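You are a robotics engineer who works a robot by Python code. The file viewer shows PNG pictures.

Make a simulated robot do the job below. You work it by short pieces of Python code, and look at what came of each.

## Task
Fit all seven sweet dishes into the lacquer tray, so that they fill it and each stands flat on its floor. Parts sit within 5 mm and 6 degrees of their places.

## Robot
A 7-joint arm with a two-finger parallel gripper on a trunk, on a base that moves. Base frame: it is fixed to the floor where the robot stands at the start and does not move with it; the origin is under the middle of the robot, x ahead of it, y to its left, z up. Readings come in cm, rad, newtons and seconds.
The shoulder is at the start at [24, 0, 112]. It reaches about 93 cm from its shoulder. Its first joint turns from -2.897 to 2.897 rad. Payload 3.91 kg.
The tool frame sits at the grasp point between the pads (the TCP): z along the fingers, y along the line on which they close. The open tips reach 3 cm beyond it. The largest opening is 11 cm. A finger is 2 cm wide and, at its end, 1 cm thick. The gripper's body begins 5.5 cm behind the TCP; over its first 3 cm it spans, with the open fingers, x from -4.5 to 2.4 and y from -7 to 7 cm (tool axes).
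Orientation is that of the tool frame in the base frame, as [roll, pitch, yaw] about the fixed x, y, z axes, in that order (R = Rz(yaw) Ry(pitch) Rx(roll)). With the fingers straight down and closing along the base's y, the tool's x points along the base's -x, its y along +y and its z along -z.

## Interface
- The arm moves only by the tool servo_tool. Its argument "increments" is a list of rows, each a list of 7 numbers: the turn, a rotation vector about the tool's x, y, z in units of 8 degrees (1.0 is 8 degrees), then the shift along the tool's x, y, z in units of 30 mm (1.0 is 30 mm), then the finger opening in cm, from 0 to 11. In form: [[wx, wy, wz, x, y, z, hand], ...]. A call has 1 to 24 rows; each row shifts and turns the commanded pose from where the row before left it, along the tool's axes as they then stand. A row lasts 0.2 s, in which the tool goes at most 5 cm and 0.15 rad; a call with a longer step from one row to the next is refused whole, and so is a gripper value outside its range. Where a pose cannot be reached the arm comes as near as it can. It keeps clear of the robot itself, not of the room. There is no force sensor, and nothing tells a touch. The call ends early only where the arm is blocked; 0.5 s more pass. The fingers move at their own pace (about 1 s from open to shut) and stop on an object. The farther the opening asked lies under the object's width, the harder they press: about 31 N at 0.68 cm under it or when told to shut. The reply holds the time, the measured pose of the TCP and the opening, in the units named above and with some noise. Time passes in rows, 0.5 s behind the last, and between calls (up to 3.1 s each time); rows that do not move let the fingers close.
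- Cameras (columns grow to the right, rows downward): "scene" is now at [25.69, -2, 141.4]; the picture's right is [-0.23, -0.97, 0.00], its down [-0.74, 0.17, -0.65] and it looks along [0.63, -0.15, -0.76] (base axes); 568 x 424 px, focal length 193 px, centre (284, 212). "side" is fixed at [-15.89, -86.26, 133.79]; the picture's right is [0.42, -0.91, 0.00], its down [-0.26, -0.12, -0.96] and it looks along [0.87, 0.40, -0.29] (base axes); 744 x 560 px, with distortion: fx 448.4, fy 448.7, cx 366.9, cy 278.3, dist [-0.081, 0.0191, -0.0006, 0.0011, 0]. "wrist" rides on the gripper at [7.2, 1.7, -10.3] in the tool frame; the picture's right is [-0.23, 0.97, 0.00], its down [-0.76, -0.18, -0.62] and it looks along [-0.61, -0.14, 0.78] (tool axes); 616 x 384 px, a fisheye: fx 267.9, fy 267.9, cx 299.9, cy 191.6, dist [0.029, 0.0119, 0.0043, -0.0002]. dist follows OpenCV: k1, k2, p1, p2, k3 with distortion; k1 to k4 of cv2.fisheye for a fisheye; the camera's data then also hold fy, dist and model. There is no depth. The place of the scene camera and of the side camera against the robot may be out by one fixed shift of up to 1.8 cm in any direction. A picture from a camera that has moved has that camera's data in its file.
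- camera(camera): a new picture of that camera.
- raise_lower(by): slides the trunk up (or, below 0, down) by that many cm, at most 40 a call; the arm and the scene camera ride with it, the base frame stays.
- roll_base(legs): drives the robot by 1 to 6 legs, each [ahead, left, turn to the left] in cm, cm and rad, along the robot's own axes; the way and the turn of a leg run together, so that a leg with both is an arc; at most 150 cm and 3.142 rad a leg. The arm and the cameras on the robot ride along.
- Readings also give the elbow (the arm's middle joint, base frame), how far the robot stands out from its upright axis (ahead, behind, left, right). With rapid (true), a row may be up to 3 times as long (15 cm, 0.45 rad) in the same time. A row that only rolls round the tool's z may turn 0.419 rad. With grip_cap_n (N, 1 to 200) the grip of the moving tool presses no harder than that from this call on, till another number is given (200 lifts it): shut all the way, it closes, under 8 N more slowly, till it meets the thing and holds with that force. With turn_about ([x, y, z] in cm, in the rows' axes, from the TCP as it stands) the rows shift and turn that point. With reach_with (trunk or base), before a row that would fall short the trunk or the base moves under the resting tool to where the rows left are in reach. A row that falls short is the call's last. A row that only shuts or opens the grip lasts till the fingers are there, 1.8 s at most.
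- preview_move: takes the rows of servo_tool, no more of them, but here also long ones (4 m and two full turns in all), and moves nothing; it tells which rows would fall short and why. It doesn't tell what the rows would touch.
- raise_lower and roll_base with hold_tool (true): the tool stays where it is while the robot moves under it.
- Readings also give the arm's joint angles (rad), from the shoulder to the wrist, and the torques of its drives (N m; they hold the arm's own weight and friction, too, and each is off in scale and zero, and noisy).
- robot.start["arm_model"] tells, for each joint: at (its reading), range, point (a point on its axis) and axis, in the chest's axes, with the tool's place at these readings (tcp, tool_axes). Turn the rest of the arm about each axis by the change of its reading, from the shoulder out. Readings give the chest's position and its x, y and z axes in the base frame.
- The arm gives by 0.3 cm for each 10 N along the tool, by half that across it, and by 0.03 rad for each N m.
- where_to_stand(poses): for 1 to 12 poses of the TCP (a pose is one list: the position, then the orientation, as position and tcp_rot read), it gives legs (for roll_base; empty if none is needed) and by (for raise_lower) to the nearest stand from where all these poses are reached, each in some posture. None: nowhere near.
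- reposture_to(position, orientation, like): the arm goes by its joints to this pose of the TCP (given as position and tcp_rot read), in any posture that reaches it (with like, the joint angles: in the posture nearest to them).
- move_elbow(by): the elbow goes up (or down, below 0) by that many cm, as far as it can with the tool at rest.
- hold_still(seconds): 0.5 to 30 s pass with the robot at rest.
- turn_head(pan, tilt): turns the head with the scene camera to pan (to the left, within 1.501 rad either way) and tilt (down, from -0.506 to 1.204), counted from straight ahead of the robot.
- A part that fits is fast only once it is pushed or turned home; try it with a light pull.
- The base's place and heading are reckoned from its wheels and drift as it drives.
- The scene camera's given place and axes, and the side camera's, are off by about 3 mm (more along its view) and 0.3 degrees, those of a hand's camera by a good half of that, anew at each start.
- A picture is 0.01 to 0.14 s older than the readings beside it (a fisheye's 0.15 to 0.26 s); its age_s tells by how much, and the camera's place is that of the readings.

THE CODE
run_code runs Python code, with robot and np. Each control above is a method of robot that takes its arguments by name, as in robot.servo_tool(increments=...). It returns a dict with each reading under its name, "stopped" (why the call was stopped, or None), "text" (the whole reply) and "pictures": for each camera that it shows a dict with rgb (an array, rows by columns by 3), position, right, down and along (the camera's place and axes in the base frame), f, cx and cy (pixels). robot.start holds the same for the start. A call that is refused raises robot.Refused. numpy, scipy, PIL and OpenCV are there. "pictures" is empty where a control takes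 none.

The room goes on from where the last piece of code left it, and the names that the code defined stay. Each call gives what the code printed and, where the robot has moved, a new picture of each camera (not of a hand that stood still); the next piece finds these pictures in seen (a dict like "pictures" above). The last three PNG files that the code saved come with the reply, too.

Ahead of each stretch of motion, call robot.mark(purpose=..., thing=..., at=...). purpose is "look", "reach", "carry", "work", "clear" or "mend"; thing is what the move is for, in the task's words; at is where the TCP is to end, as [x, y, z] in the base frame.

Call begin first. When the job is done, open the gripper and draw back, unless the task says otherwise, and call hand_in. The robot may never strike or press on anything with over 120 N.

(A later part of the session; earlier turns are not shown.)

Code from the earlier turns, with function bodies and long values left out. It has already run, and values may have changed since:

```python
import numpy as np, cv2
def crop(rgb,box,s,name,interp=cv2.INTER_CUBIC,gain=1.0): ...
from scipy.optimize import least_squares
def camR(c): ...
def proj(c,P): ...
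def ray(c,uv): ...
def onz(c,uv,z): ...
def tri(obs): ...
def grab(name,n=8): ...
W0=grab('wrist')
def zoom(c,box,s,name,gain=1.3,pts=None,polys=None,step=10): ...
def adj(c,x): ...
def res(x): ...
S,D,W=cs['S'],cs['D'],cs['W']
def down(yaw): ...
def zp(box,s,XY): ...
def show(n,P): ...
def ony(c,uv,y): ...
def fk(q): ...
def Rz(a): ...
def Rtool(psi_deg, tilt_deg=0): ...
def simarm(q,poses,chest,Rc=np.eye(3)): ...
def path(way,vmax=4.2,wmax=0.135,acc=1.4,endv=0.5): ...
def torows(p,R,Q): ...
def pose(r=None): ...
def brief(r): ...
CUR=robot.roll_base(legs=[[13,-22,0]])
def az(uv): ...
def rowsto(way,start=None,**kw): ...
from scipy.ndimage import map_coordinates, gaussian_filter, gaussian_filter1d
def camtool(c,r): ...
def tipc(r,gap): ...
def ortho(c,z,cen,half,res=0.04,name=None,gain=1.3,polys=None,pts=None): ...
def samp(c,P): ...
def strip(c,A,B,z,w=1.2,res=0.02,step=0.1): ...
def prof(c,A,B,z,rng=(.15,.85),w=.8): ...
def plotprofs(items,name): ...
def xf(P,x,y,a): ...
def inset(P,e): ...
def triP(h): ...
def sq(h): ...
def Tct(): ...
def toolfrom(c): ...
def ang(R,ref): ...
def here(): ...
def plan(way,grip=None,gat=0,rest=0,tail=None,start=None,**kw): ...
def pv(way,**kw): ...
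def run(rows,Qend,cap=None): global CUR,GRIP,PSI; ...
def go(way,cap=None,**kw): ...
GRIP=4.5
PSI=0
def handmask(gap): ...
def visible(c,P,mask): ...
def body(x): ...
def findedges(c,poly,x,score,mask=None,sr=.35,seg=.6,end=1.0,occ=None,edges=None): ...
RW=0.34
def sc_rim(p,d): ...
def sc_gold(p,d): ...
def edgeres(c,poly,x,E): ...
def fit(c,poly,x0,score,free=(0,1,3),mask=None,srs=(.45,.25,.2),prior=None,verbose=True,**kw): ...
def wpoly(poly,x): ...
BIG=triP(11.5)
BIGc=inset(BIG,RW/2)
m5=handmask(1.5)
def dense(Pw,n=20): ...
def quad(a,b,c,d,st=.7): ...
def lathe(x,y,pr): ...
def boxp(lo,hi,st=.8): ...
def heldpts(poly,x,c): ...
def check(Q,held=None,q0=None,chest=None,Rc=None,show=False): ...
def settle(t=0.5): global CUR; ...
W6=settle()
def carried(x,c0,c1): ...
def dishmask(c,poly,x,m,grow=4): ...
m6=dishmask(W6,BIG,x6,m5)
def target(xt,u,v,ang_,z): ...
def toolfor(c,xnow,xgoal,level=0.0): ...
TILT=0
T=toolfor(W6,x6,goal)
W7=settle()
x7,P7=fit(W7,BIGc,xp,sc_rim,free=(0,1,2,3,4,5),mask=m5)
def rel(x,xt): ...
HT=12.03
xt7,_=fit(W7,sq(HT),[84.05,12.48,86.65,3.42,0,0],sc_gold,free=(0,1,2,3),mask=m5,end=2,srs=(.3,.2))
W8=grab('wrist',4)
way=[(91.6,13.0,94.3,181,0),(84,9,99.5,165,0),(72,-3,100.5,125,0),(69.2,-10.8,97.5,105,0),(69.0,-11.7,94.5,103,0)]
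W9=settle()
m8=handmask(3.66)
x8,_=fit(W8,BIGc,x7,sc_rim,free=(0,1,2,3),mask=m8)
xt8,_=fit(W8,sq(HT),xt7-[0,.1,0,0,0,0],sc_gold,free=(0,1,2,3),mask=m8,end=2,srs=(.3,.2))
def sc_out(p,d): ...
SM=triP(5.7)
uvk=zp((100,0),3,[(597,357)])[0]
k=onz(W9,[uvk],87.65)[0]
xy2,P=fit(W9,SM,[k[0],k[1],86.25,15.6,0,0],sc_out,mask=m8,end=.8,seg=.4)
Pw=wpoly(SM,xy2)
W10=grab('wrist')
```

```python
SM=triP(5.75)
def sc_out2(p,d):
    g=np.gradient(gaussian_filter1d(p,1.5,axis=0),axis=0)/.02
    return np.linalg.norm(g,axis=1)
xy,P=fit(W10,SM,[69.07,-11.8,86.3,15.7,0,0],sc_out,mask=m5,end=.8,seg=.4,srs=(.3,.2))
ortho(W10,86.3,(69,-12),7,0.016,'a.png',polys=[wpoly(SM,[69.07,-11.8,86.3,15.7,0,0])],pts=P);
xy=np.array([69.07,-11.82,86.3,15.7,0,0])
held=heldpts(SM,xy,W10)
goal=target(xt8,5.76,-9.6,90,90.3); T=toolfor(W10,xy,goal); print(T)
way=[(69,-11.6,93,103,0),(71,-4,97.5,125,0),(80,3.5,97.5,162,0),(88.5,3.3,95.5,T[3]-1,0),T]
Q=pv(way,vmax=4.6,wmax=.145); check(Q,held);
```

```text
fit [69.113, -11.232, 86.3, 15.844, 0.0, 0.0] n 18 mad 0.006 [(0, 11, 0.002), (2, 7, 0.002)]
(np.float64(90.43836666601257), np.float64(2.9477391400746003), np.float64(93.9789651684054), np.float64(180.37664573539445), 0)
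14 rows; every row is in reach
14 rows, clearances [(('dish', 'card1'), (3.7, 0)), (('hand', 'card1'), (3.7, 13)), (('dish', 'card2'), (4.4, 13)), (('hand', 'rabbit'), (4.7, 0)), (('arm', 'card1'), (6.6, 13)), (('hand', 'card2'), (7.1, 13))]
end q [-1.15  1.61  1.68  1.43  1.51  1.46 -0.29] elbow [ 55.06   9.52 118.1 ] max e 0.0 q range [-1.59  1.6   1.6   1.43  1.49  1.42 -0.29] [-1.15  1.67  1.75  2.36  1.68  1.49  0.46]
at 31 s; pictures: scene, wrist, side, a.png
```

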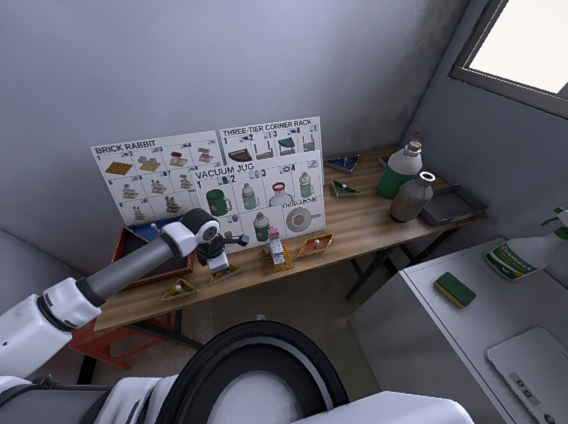

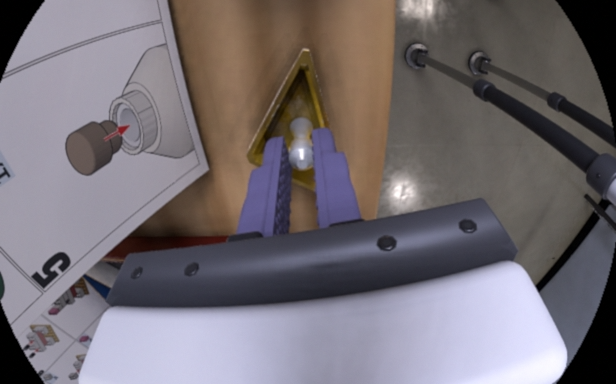

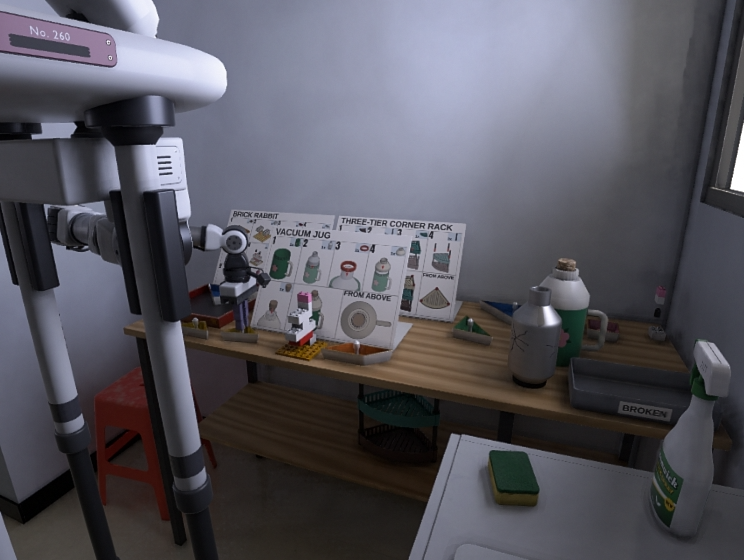

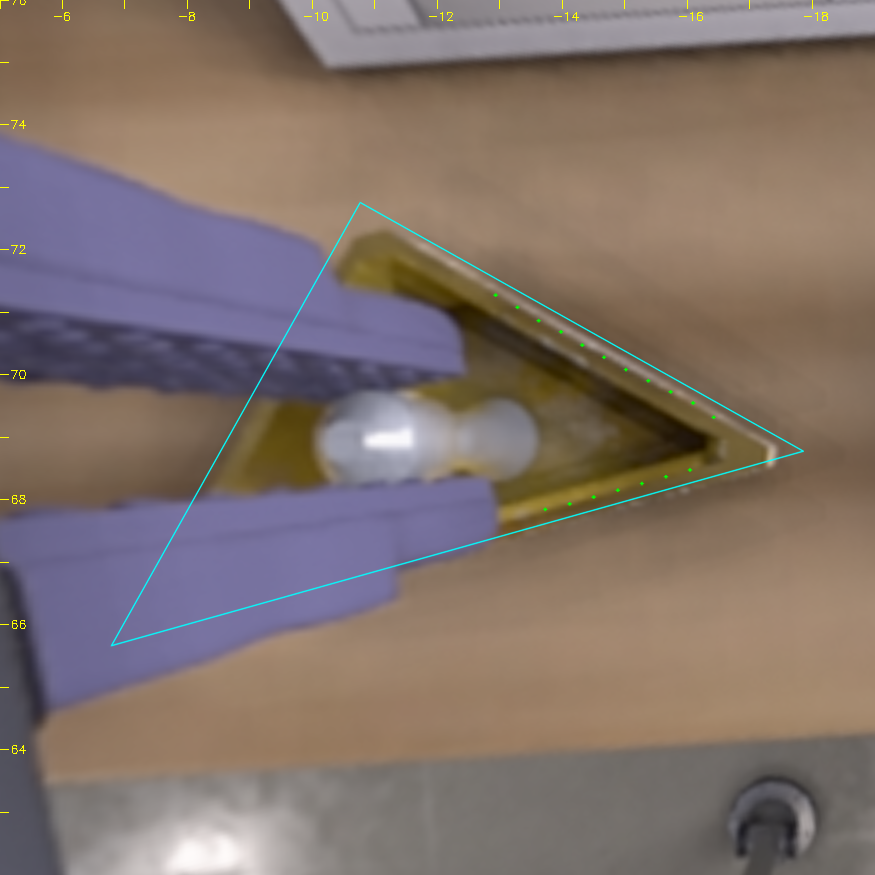

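```python
robot.mark(purpose="carry",thing="right yellow sweet dish",at=[90.4,3.0,90.6])
Q=go(way,vmax=4.6,wmax=.145)
W11=settle(); zoom(W11,(0,0,500,260),3,'a.png',step=20)
xp=carried(np.array([69.07,-11.9,86.55,15.7,0,0]),W10,W11); print(xp)
ortho(W11,xp[2],xp[:2],7,0.016,'b.png',polys=[wpoly(SM,xp)],gain=1.6);
```

```text
{'stopped': None, 'time_s': 34.4, 'position': [90.43, 3.16, 94.04], 'tcp_rot': [3.138, -0.002, 0.011], 'finger_gap': 1.41, 'joint angles': [-1.147, 1.621, 1.691, 1.419, 1.501, 1.457, -0.283], 'elbow': [55.09, 9.42, 117.99], 'chest position': [26.88, -21.71, 116.87], 'robot x, y, heading': [12.39, -21.57, -0.004]}
tool [90.31  3.13 94.13] err [-0.13  0.18  0.15] [-0.06 -0.1   0.25] torq [0.15, 19.3, -8.18, -0.97, 0.21, -0.07, 0.06]
settled 34.9 [90.32  3.13 94.13] [180.62   0.11] 1.41
[90.28  3.18 90.72 93.77  0.19  0.09]
at 35 s; pictures: scene, wrist, side, a.png, b.png
```

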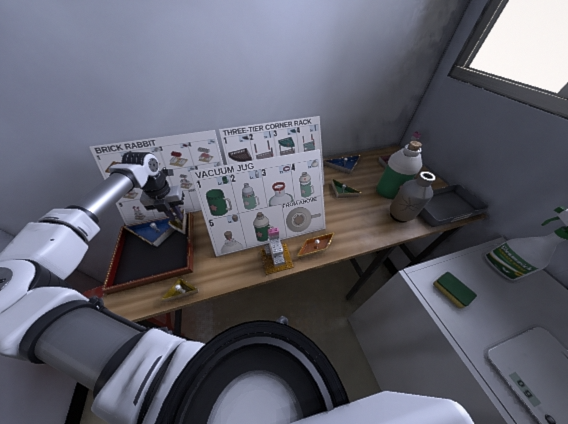

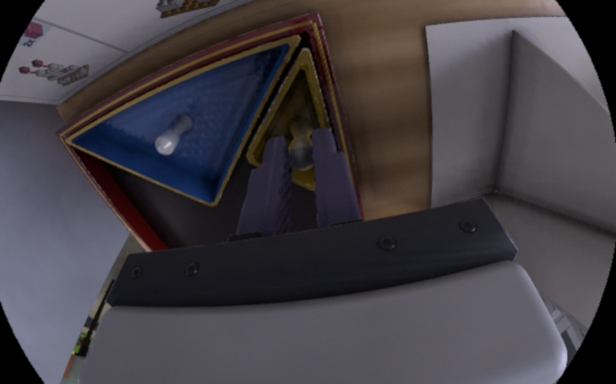

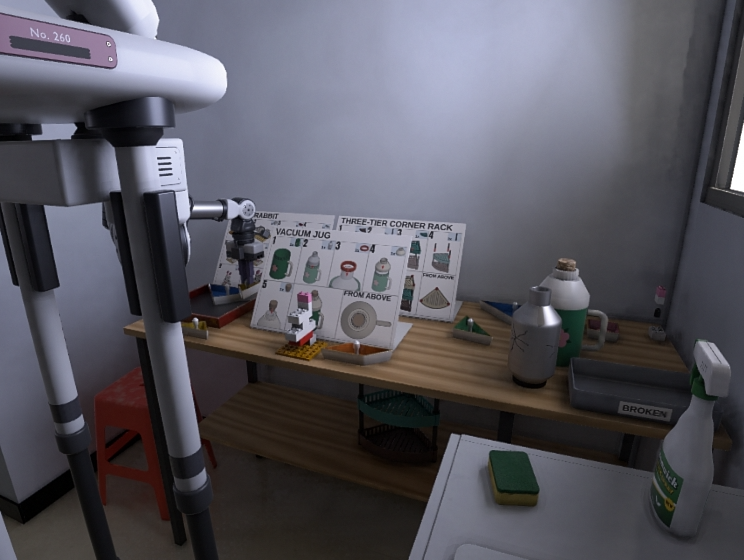

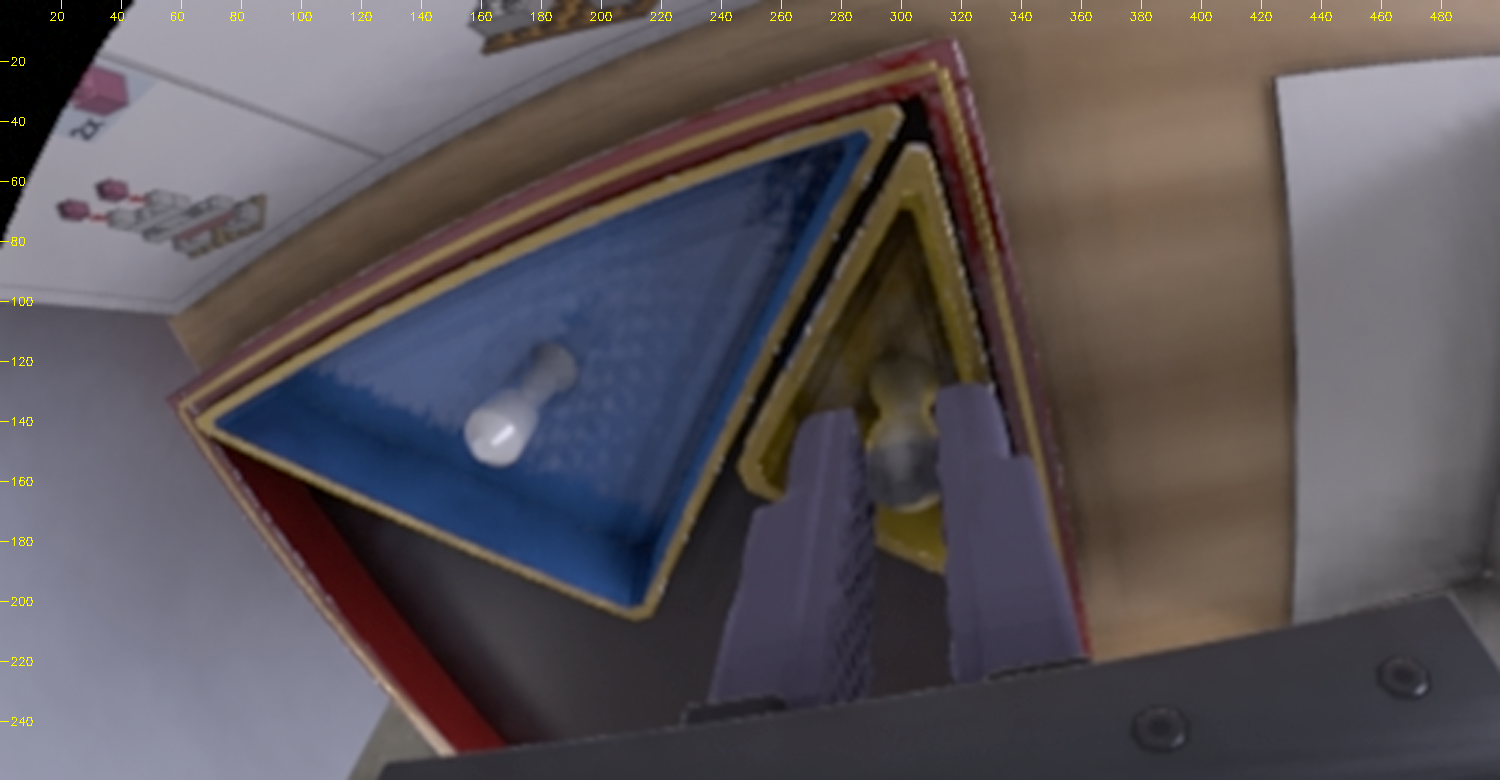

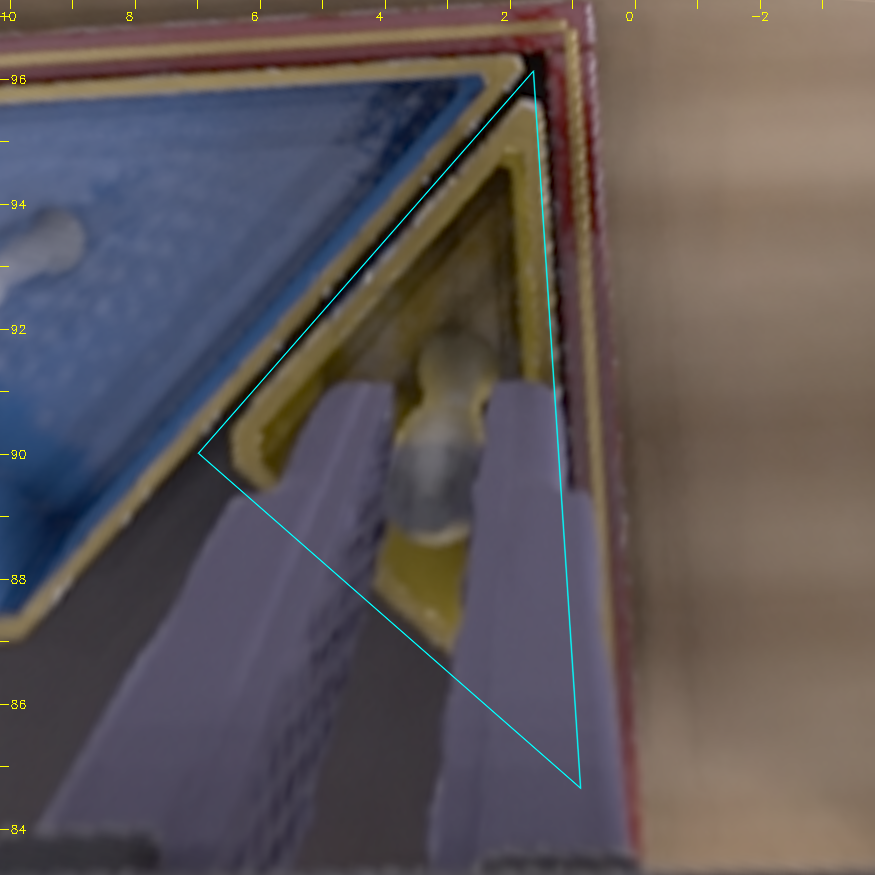

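```python
m11=dishmask(W11,SM,xp,m5,2)
xb11,Pb11=fit(W11,BIGc,x8,sc_rim,free=(0,1,2,3),mask=m5,srs=(.3,.2))
xt11,Pt11=fit(W11,sq(HT),xt8,sc_gold,free=(0,1,2,3),mask=m11,end=2,srs=(.3,.2)); print(rel(xb11,xt11))
VW=[]
for c,xt_,xb_,mk in((W6,fit(W6,sq(HT),[84.08,12.3,86.58,3.5,0,0],sc_gold,free=(0,1,2,3),mask=m6,end=2,srs=(.2,))[0],None,m6),(W7,xt7,x7,m5),(W8,xt8,x8,m8),(W11,xt11,xb11,m11)):
    VW.append((c,findedges(c,sq(HT),xt_,sc_gold,mk,.15,end=2),None if xb_ is None else findedges(c,BIGc,xb_,sc_rim,mk,.15)))
def jr(v):
    r=[]
    for i,(c,Et,Eb) in enumerate(VW):
        dx=v[10+6*i:16+6*i]; cc=adj(c,dx); r+=list(dx[:3]/.08)+list(dx[3:]/.003)
        r+=list(edgeres(cc,sq(v[4]),[*v[:4],0,0],Et)[0]/.04)
        if Eb: r+=list(edgeres(cc,inset(triP(v[9]),RW/2),[*v[5:9],0,0],Eb)[0]/.04)
    return np.array(r)
s2=least_squares(jr,np.r_[xt8[:4],HT,x8[:4],11.5,np.zeros(24)],loss='cauchy')
print(np.round(s2.x[:10],3).tolist()); print(s2.x[10:].reshape(-1,6)*[1,1,1,57.3,57.3,57.3]); print(np.sqrt(np.diag(np.linalg.inv(s2.jac.T@s2.jac)))[:10])
print('rel',rel(s2.x[5:9],s2.x[:4]))
Pw=wpoly(SM,xp); it=[('Y e%d'%i,*prof(W11,Pw[i],Pw[(i+1)%3],xp[2],rg,1.0)) for i,rg in [(0,(.15,.45)),(0,(.5,.8)),(1,(.41,.55)),(2,(.6,.75)),(2,(.75,.88))]]
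Pw=wpoly(BIG,xb11); it+=[('B e%d'%i,*prof(W11,Pw[i],Pw[(i+1)%3],xb11[2],rg,1.0)) for i,rg in [(1,(.1,.3)),(1,(.55,.9)),(0,(.4,.9)),(2,(.1,.4))]]
plotprofs(it,'a.png')
```

```text
fit [91.567, 12.825, 87.078, -176.404, -0.039, -0.221] n 77 mad 0.001 [(0, 22, -0.0), (1, 22, -0.0), (2, 33, 0.0)]
fit [83.928, 12.2, 86.754, 3.517, 0.0, 0.0] n 64 mad 0.003 [(0, 9, 0.006), (1, 33, 0.001), (2, 22, 0.003)]
[   7.66    0.16    0.32 -179.92]
fit [84.078, 12.295, 86.583, 3.484, 0.0, 0.0] n 64 mad 0.004 [(0, 18, -0.006), (1, 33, 0.002), (2, 13, 0.004)]
[83.895, 12.267, 86.556, 3.484, 12.113, 91.675, 12.75, 87.12, -176.41, 11.433]
[[-0.04 -0.02  0.07 -0.04  0.14 -0.02]
 [-0.04 -0.19  0.   -0.03  0.08  0.07]
 [ 0.05  0.02 -0.07 -0.02  0.18 -0.02]
 [ 0.04  0.04 -0.   -0.16 -0.08 -0.04]]
[0.2  0.09 0.21 0.1  0.15 0.11 0.09 0.2  0.11 0.14]
rel [   7.79    0.01    0.56 -179.89]
at 35 s; pictures: a.png
```

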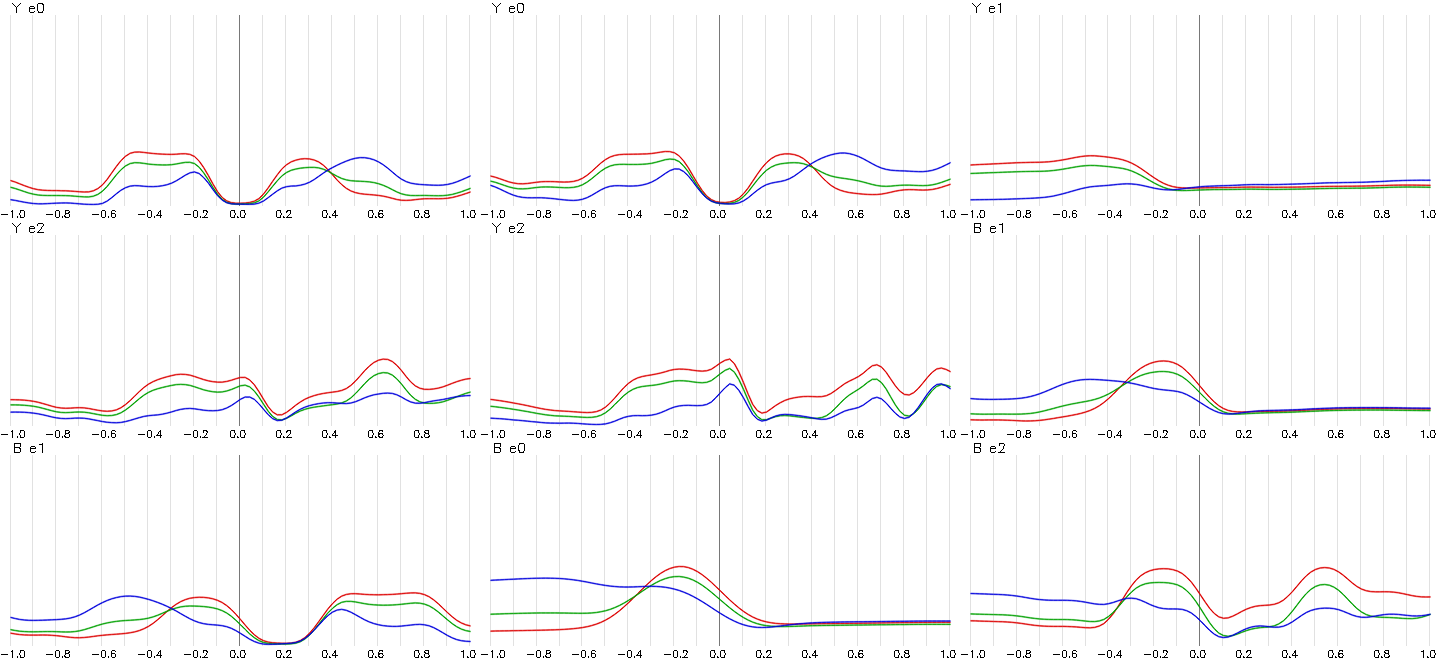

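```python
HT=12.185; DZ=0.56; qq=5.865; EE=0.1
def cell_tri(h): return triP(h)
CELL={'B':triP(2*qq),'Y':triP(qq),'G':triP(qq*2**.5),'P':sq(qq/2**.5),
      'O':np.array([(-2,2),(-2,0),(-1,-1),(-1,1)],float)*qq-np.array([-1.5,.5])*qq}
OUT={k:inset(v,EE) for k,v in CELL.items()}; RIMC={k:inset(v,RW/2) for k,v in OUT.items()}
PLACE={'B1':(4/3*qq,0,180),'B2':(0,4/3*qq,-90),'Y2':(qq,-5/3*qq,90),'Y1':(-2/3*qq,0,0),'O':(-1.5*qq,.5*qq,0),'G':(-4/3*qq,-4/3*qq,225),'P':(0,-qq,45)}
def sc_dark(p,d): return -np.gradient(gaussian_filter1d(p[:,0]+p[:,1],1.5))/.02
xt11,Pt11=fit(W11,sq(HT),xt11+[-.18,.1,-.22,0,0,0],sc_gold,free=(0,1,2,3),mask=m11,end=2,srs=(.3,.2))
xb11,Pb11=fit(W11,RIMC['B'],xb11,sc_rim,free=(0,1,2,3),mask=m5,srs=(.3,.2)); print('B1',rel(xb11,xt11),PLACE['B1'])
x0=xp+[.1,-.1,0,0,0,0]
fit(W11,OUT['Y'],x0,sc_dark,free=(0,1,2,3),mask=m5,end=.7,seg=.3,srs=(.2,.12))
xy11,Py=fit(W11,OUT['Y'],x0,sc_dark,free=(0,1,3),mask=m5,end=.7,seg=.3,srs=(.2,.12))
print('Y2',rel(xy11,xt11),PLACE['Y2'])
ortho(W11,xy11[2],xy11[:2],7,0.016,'a.png',polys=[wpoly(OUT['Y'],xy11)],pts=Py,gain=1.6);
goal=target(xt11,*PLACE['Y2'],xt11[2]+DZ)
ortho(W11,goal[2],(89,9),10,0.02,'b.png',polys=[wpoly(OUT['Y'],goal),wpoly(OUT['B'],xb11)],gain=1.6);
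print(goal,toolfor(W11,xy11,goal))
```

```text
fit [83.747, 12.335, 86.532, 3.499, 0.0, 0.0] n 64 mad 0.002 [(0, 9, -0.002), (1, 33, -0.0), (2, 22, 0.003)]
fit [91.592, 12.816, 87.099, -176.401, -0.039, -0.221] n 77 mad 0.002 [(0, 22, 0.002), (1, 22, -0.002), (2, 33, 0.002)]
B1 [   7.86    0.      0.57 -179.9 ] (7.82, 0, 180)
fit [90.31, 3.043, 90.596, 93.298, 0.186, 0.091] n 34 mad 0.002 [(0, 21, 0.002), (1, 1, -0.0), (2, 12, -0.0)]
fit [90.321, 3.04, 90.717, 93.298, 0.186, 0.091] n 32 mad 0.005 [(0, 19, 0.005), (1, 1, -0.083), (2, 12, -0.001)]
Y2 [ 5.99 -9.68  4.19 89.8 ] (5.865, -9.775, 90)
[90.2   2.94 87.09 93.5   0.    0.  ] (np.float64(90.20515020002988), np.float64(3.0235595226251917), np.float64(90.50902473585508), np.float64(180.8250321492028), 0)
at 35 s; pictures: a.png, b.png
```

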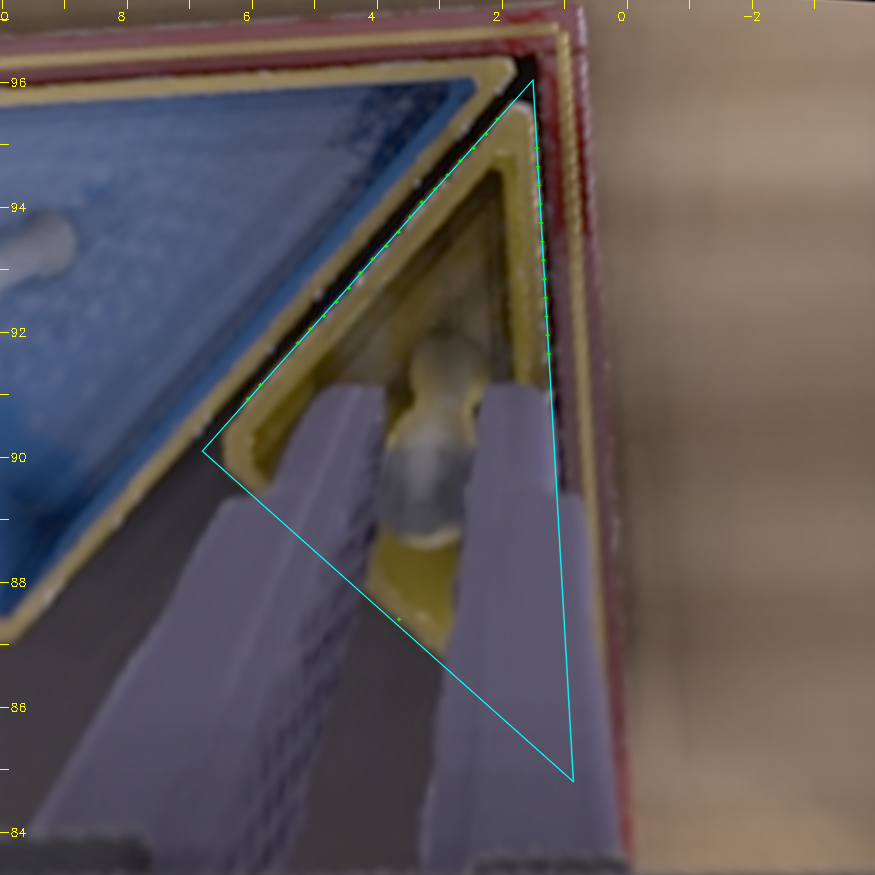

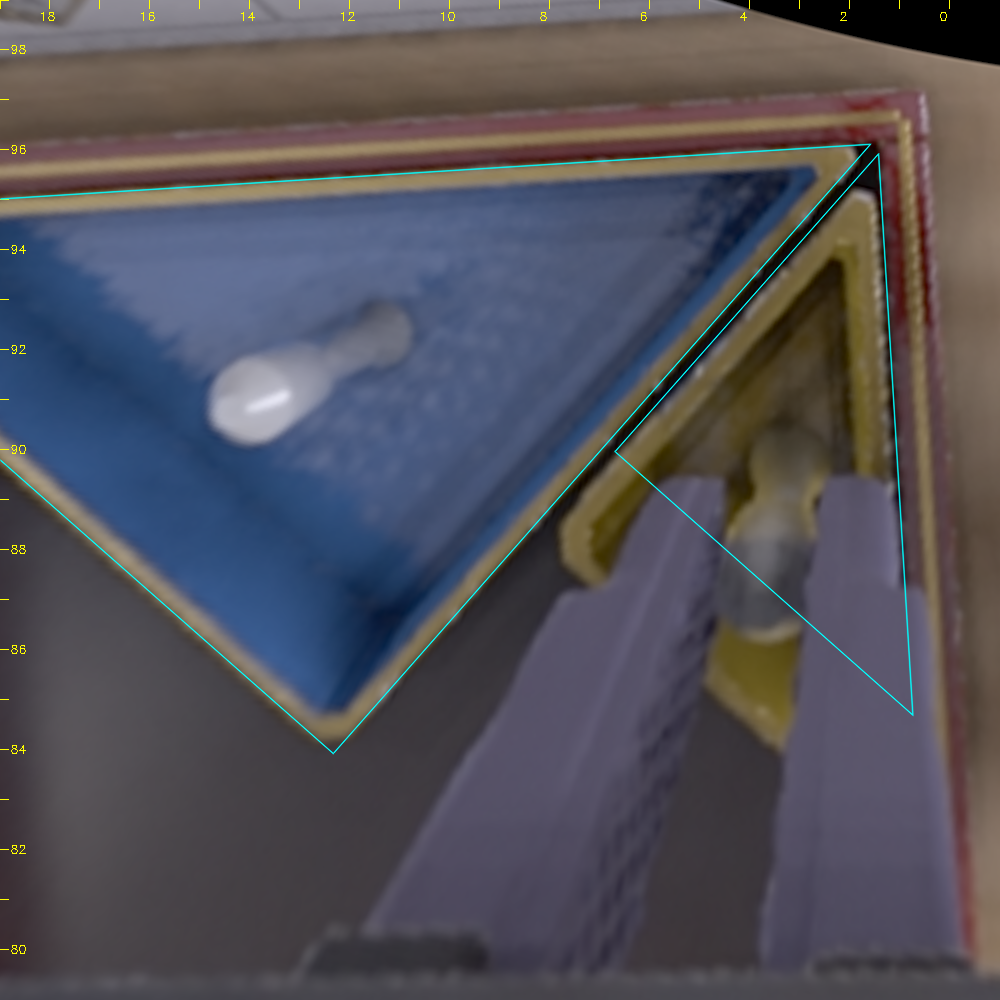

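```python
xy11[2]=90.66
goal=target(xt11,5.89,-9.775,90,xt11[2]+DZ); T=toolfor(W11,xy11,goal); print(T)
robot.mark(purpose="carry",thing="right yellow sweet dish",at=[float(a) for a in T[:3]])
Q=go([(T[0],T[1],93.3,T[3],0),T],vmax=1.0,acc=.6,endv=.25)
W12=settle()
xp=carried(xy11,W11,W12); xy12,Py=fit(W12,OUT['Y'],xp,sc_dark,free=(0,1,3),mask=m5,end=.7,seg=.3,srs=(.12,.1))
xt12,Pt12=fit(W12,sq(HT),xt11,sc_gold,free=(0,1,2,3),mask=m5,end=2,srs=(.3,.2))
xb12,_=fit(W12,RIMC['B'],xb11,sc_rim,free=(0,1,2,3),mask=m5,srs=(.25,.15))
print('B1',rel(xb12,xt12),'Y2',rel(xy12,xt12),PLACE['Y2'])
ortho(W12,xb12[2],(90,7),9,0.018,'a.png',gain=1.6);
```

```text
(np.float64(90.2302134860121), np.float64(3.025018259090801), np.float64(90.56591969550915), np.float64(180.8250321492028), 0)
{'stopped': None, 'time_s': 36.1, 'position': [90.32, 3.21, 90.77], 'tcp_rot': [3.136, -0.004, 0.011], 'finger_gap': 1.41, 'joint angles': [-1.143, 1.58, 1.728, 1.414, 1.536, 1.414, -0.283], 'elbow': [54.92, 9.61, 116.63], 'chest position': [26.75, -21.7, 116.78], 'robot x, y, heading': [12.39, -21.56, -0.004]}
tool [90.27  3.14 90.83] err [0.04 0.11 0.27] [-0.2  -0.22 -0.29] torq [0.9, 16.02, -5.67, -0.61, 0.22, -0.11, 0.09]
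settled 36.6 [90.27  3.14 90.83] [180.55   0.22] 1.41
fit [90.206, 3.018, 87.364, 93.29, 0.097, -0.018] n 30 mad 0.001 [(0, 18, -0.001), (2, 12, -0.0)]
fit [83.84, 12.344, 86.499, 3.502, 0.0, 0.0] n 55 mad 0.002 [(0, 6, -0.004), (1, 33, 0.001), (2, 16, -0.001)]
fit [91.695, 12.814, 87.093, -176.495, -0.039, -0.221] n 77 mad 0.009 [(0, 22, 0.008), (1, 22, 0.007), (2, 33, 0.006)]
B1 [   7.87   -0.01    0.59 -180.  ] Y2 [ 5.78 -9.7   0.86 89.79] (5.865, -9.775, 90)
at 37 s; pictures: scene, wrist, side, a.png
```

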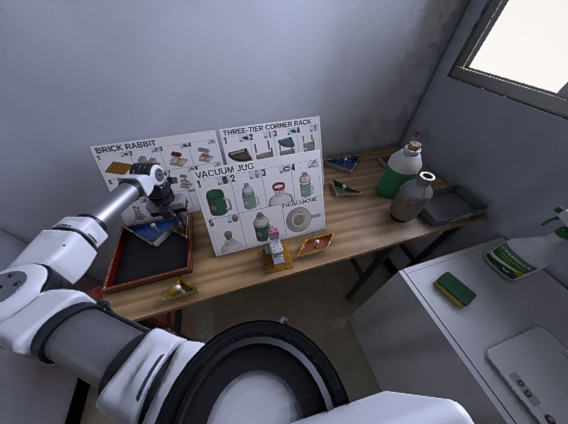

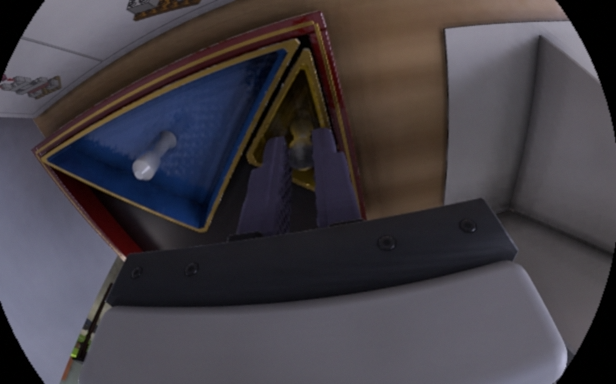

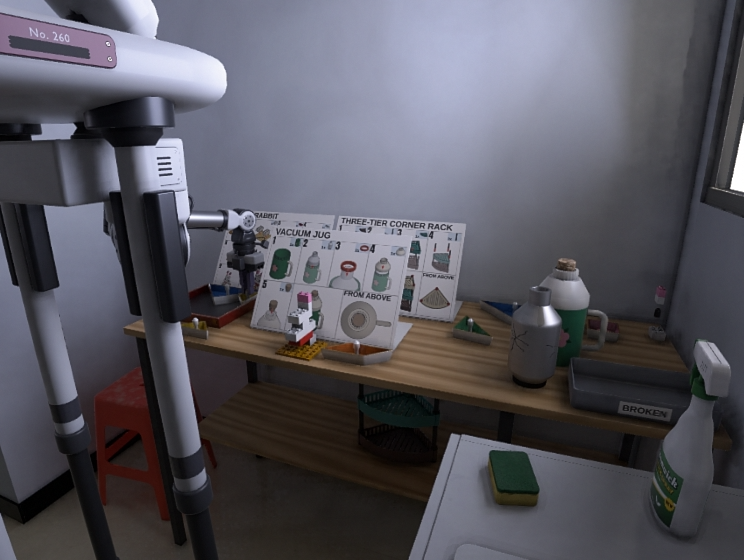

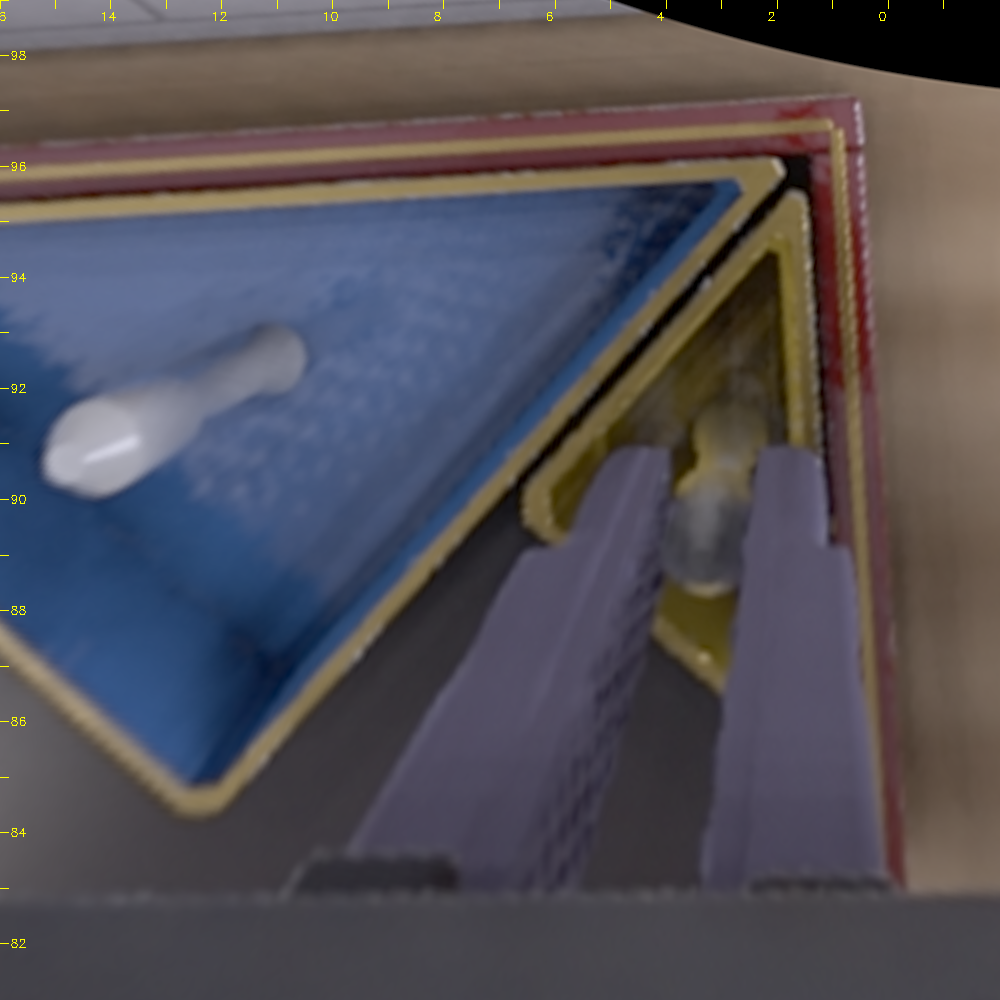

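```python
z=xb12[2]; x0=np.array([90.07,3.05,z,93.3,0,0])
Pw=wpoly(triP(5.75),x0); it=[('Y e%d'%i,*prof(W12,Pw[i],Pw[(i+1)%3],z,rg,1.0)) for i,rg in [(0,(.15,.45)),(0,(.5,.8)),(1,(.42,.55)),(2,(.6,.75)),(2,(.75,.88))]]
Pw=wpoly(OUT['B'],xb12); it+=[('B e%d'%i,*prof(W12,Pw[i],Pw[(i+1)%3],z,rg,1.0)) for i,rg in [(1,(.1,.3)),(1,(.55,.9)),(0,(.4,.9)),(2,(.1,.4))]]
plotprofs(it,'a.png'); print(rel(x0,xt12))
ortho(W12,z,(91,4),6,0.012,'b.png',gain=1.6,polys=[wpoly(triP(5.75),x0),Pw]);
```

```text
[ 5.65 -9.66  0.59 89.8 ]
at 37 s; pictures: a.png, b.png
```

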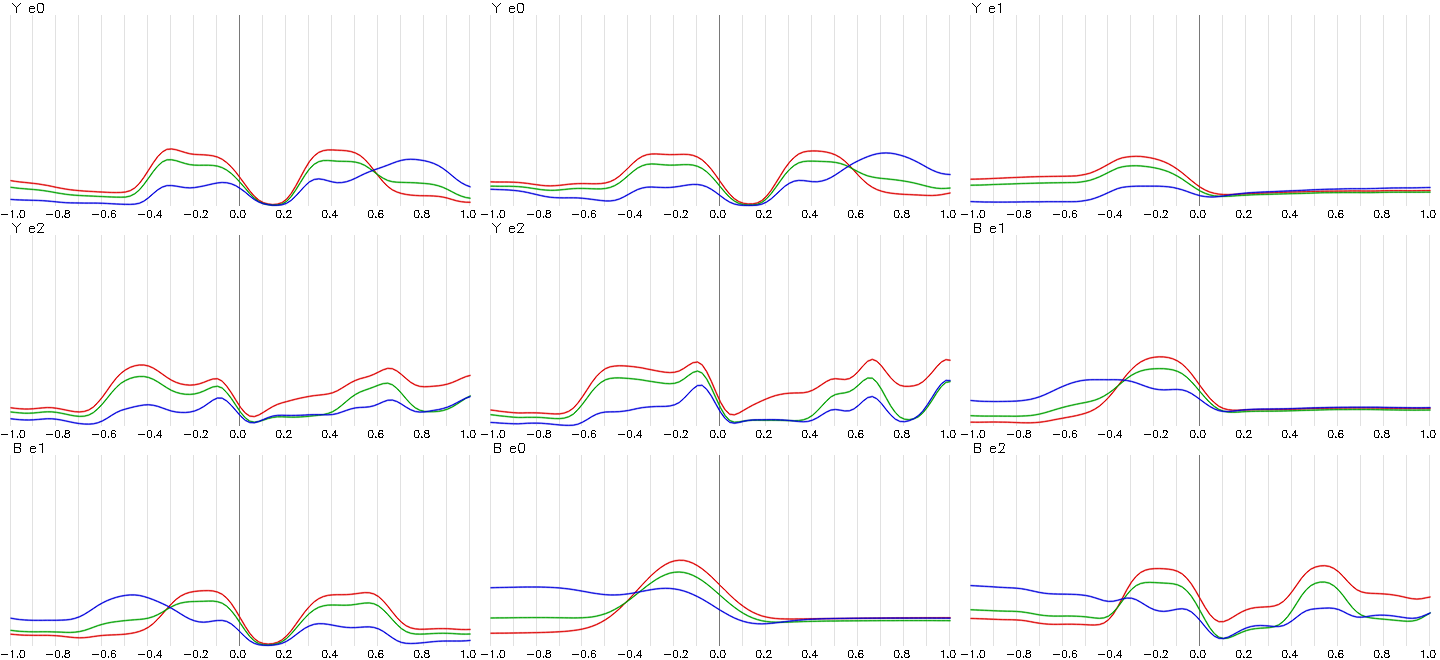

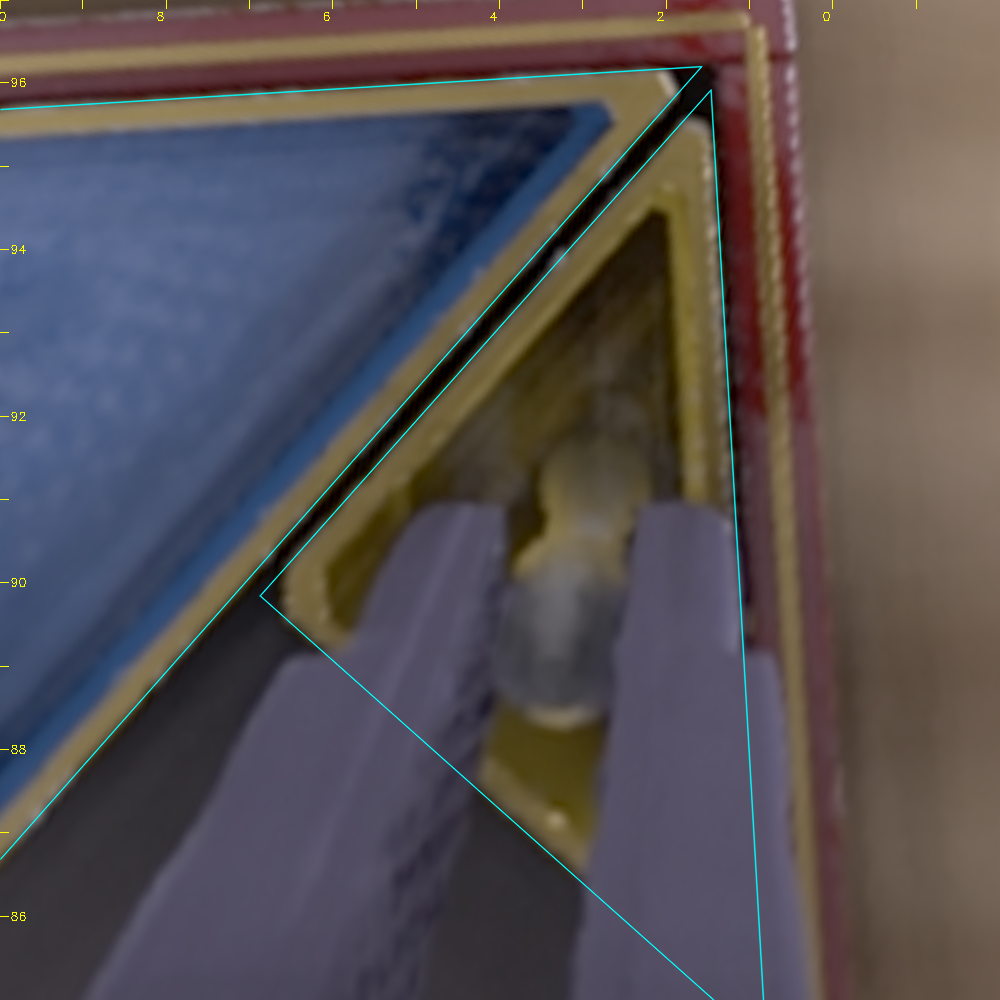

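```python
qq=5.85
CELL={'B':triP(2*qq),'Y':triP(qq),'G':triP(qq*2**.5),'P':sq(qq/2**.5),
      'O':np.array([(-2,2),(-2,0),(-1,-1),(-1,1)],float)*qq-np.array([-1.5,.5])*qq}
OUT={k:inset(v,.062) for k,v in CELL.items()}; RIMC={k:inset(v,.253) for k,v in CELL.items()}
PLACE={'B1':(4/3*qq,0,180),'B2':(0,4/3*qq,-90),'Y2':(qq,-5/3*qq,90),'Y1':(-2/3*qq,0,0),'O':(-1.5*qq,.5*qq,0),'G':(-4/3*qq,-4/3*qq,225),'P':(0,-qq,45)}
DZ=0.58
def nudge(d,dpsi=0,n=2):
    p,R=here(); v=R.T@np.array(d)/3/n; w=R.T@np.array([0,0,dpsi/8/n])
    run([[*map(float,w),*map(float,v),GRIP]]*n,np.array([*(p+d),PSI+dpsi,TILT]))
robot.mark(purpose="carry",thing="right yellow sweet dish",at=[90.4,3.05,90.85])
nudge([.16,.02,.3])
W13=settle()
xt13,_=fit(W13,sq(HT),xt12,sc_gold,free=(0,1,2,3),mask=m5,end=2,srs=(.3,.2))
xb13,_=fit(W13,RIMC['B'],xb12,sc_rim,free=(0,1,2,3),mask=m5,srs=(.25,.15))
xy12b,_=fit(W12,OUT['Y'],[90.13,3.04,xb12[2],93.3,0,0],sc_dark,free=(0,1,3),mask=m5,end=.7,seg=.3,srs=(.12,.1))
xy13,Py=fit(W13,OUT['Y'],carried(xy12b,W12,W13),sc_dark,free=(0,1,3),mask=m5,end=.7,seg=.3,srs=(.12,.1))
print('before',rel(xy12b,xt12),'B1',rel(xb13,xt13),'Y2',rel(xy13,xt13),PLACE['Y2'])
ortho(W13,xb13[2],(91,4),6,0.012,'a.png',gain=1.6);
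```

```text
{'stopped': None, 'time_s': 37.4, 'position': [90.37, 3.14, 90.68], 'tcp_rot': [3.138, -0.002, 0.011], 'finger_gap': 1.41, 'joint angles': [-1.14, 1.58, 1.728, 1.41, 1.536, 1.415, -0.283], 'elbow': [55.2, 9.42, 116.44], 'chest position': [26.89, -21.82, 116.89], 'robot x, y, heading': [12.39, -21.57, -0.004]}
tool [90.43  3.04 90.83] err [-0.01 -0.12 -0.3 ] [-0.18 -0.06 -0.21] torq [0.51, 19.13, -7.83, -0.63, 0.18, -0.11, 0.02]
settled 37.9 [90.43  3.04 90.82] [180.61   0.06] 1.41
fit [83.871, 12.262, 86.482, 3.57, 0.0, 0.0] n 56 mad 0.001 [(0, 6, 0.003), (1, 33, 0.0), (2, 17, -0.001)]
fit [91.721, 12.749, 87.068, -176.432, -0.039, -0.221] n 77 mad 0.01 [(0, 22, 0.008), (1, 22, -0.0), (2, 33, 0.005)]
fit [90.098, 3.043, 87.093, 93.352, 0.0, 0.0] n 32 mad 0.001 [(0, 19, -0.0), (1, 1, -0.02), (2, 12, -0.002)]
fit [90.254, 2.933, 87.104, 93.509, -0.013, 0.163] n 32 mad 0.002 [(0, 19, -0.001), (1, 1, -0.03), (2, 12, -0.001)]
before [ 5.68 -9.67  0.59 89.85] B1 [  7.86  -0.     0.59 180.  ] Y2 [ 5.79 -9.71  0.62 89.94] (5.85, -9.75, 90)
at 38 s; pictures: scene, wrist, side, a.png
```

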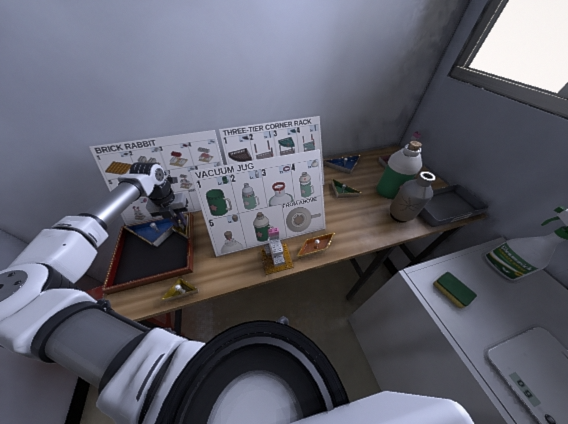

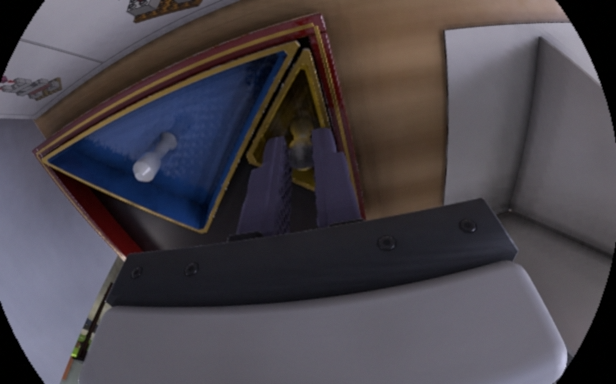

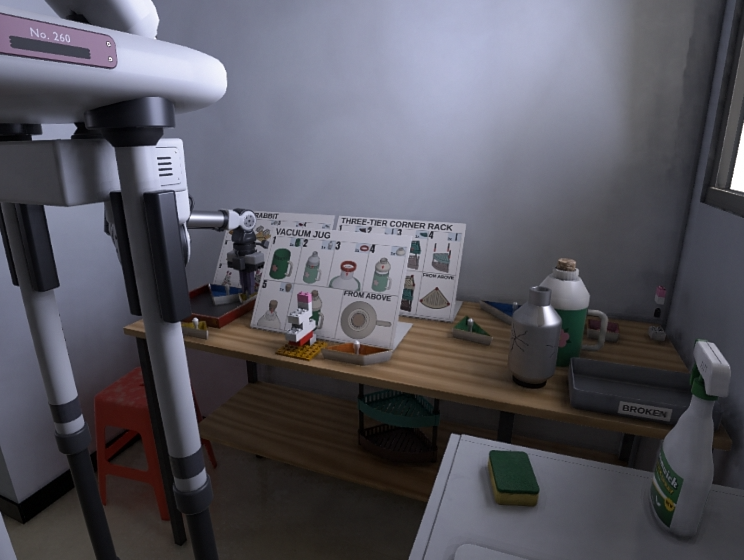

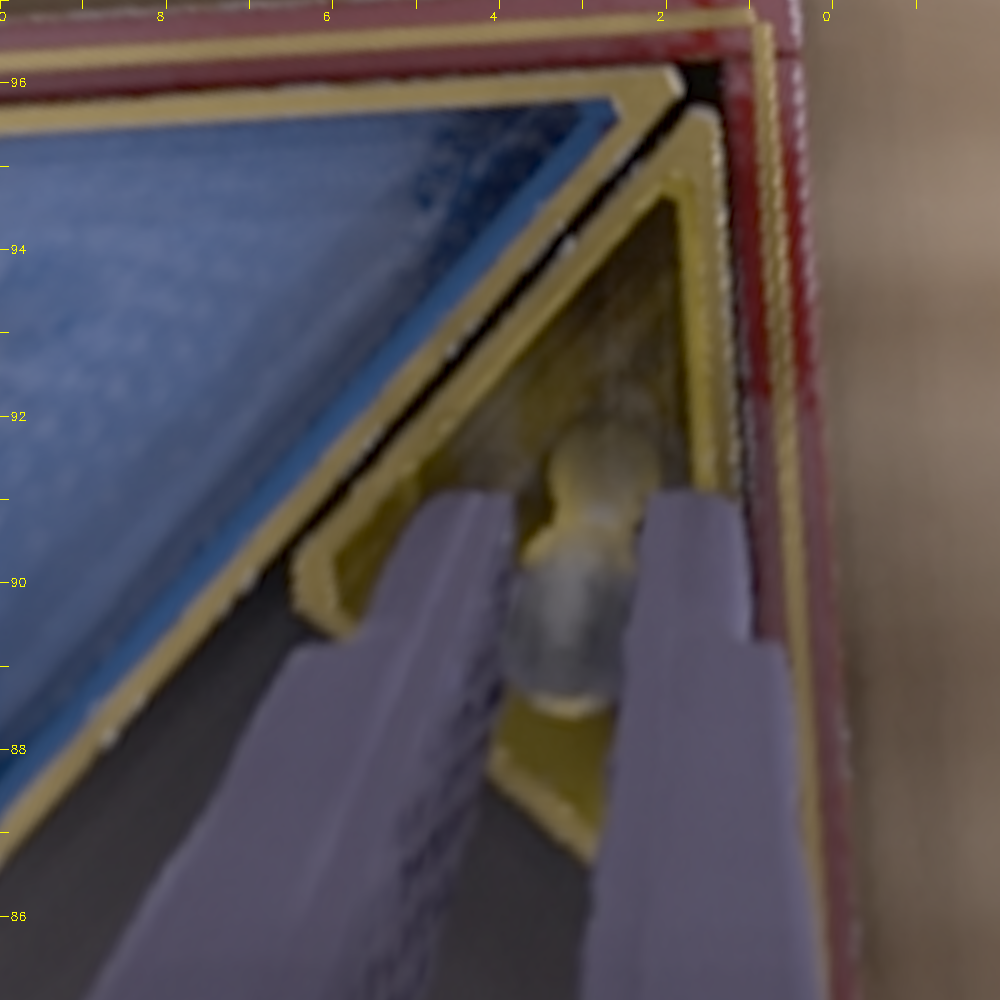

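```python
REL={'B1':rel(xb13,xt13),'Y2':rel(xy13,xt13)}
way=[(90.3,3.1,94.6,180.5,0),(80,3.5,100,178,0),(69,-8,104,174,0),(66.5,-27,104.5,171,0),(69,-40,101.5,170,0),(71.4,-43.7,97,170,0),(71.6,-43.9,94.5,170,0)]
Q=pv(way,vmax=4.7,wmax=.145); check(Q,show=True);
```

```text
20 rows; every row is in reach
0 [ 90.42   3.06  91.95 180.6    0.04] [-1.14  1.6   1.72  1.42  1.52  1.43 -0.29] [ 55.13   9.36 117.3 ] 0.0
3 [ 83.81   3.42  98.67 178.97   0.  ] [-1.34  1.7   1.63  1.68  1.45  1.5  -0.32] [ 48.74  12.02 121.32] 0.0
6 [ 72.68  -1.39 102.82 175.68   0.  ] [-1.6   1.78  1.51  2.11  1.36  1.52 -0.44] [ 39.69  13.4  124.43] 0.0
9 [ 67.75 -13.68 104.26 172.85   0.  ] [-1.51  1.84  1.41  2.39  1.27  1.48 -0.78] [ 42.77  12.39 126.9 ] 0.0
12 [ 66.5  -27.14 104.5  170.99   0.  ] [-1.12  1.93  1.41  2.45  1.22  1.4  -1.17] [ 54.77   6.7  130.03] 0.0
15 [ 68.96 -39.88 101.56 170.     0.  ] [-0.64  1.95  1.6   2.26  1.28  1.31 -1.4 ] [ 65.84  -4.78 130.25] 0.0
18 [ 71.57 -43.87  95.43 170.     0.  ] [-0.47  1.87  1.77  2.13  1.41  1.25 -1.43] [ 69.39  -9.44 126.79] 0.0
19 [ 71.6 -43.9  94.5 170.    0. ] [-0.46  1.86  1.79  2.13  1.43  1.24 -1.44] [ 69.59  -9.6  126.31] 0.0
20 rows, clearances [(('hand', 'rabbit'), (3.1, 14)), (('hand', 'card1'), (3.8, 0)), (('hand', 'card2'), (6.1, 0)), (('arm', 'card1'), (6.1, 0))]
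end q [-0.46  1.86  1.79  2.13  1.43  1.24 -1.44] elbow [ 69.59  -9.6  126.31] max e 0.0 q range [-1.61  1.6   1.4   1.42  1.22  1.24 -1.44] [-0.46  1.96  1.79  2.46  1.52  1.52 -0.28]
at 38 s; pictures: scene, wrist, side
```

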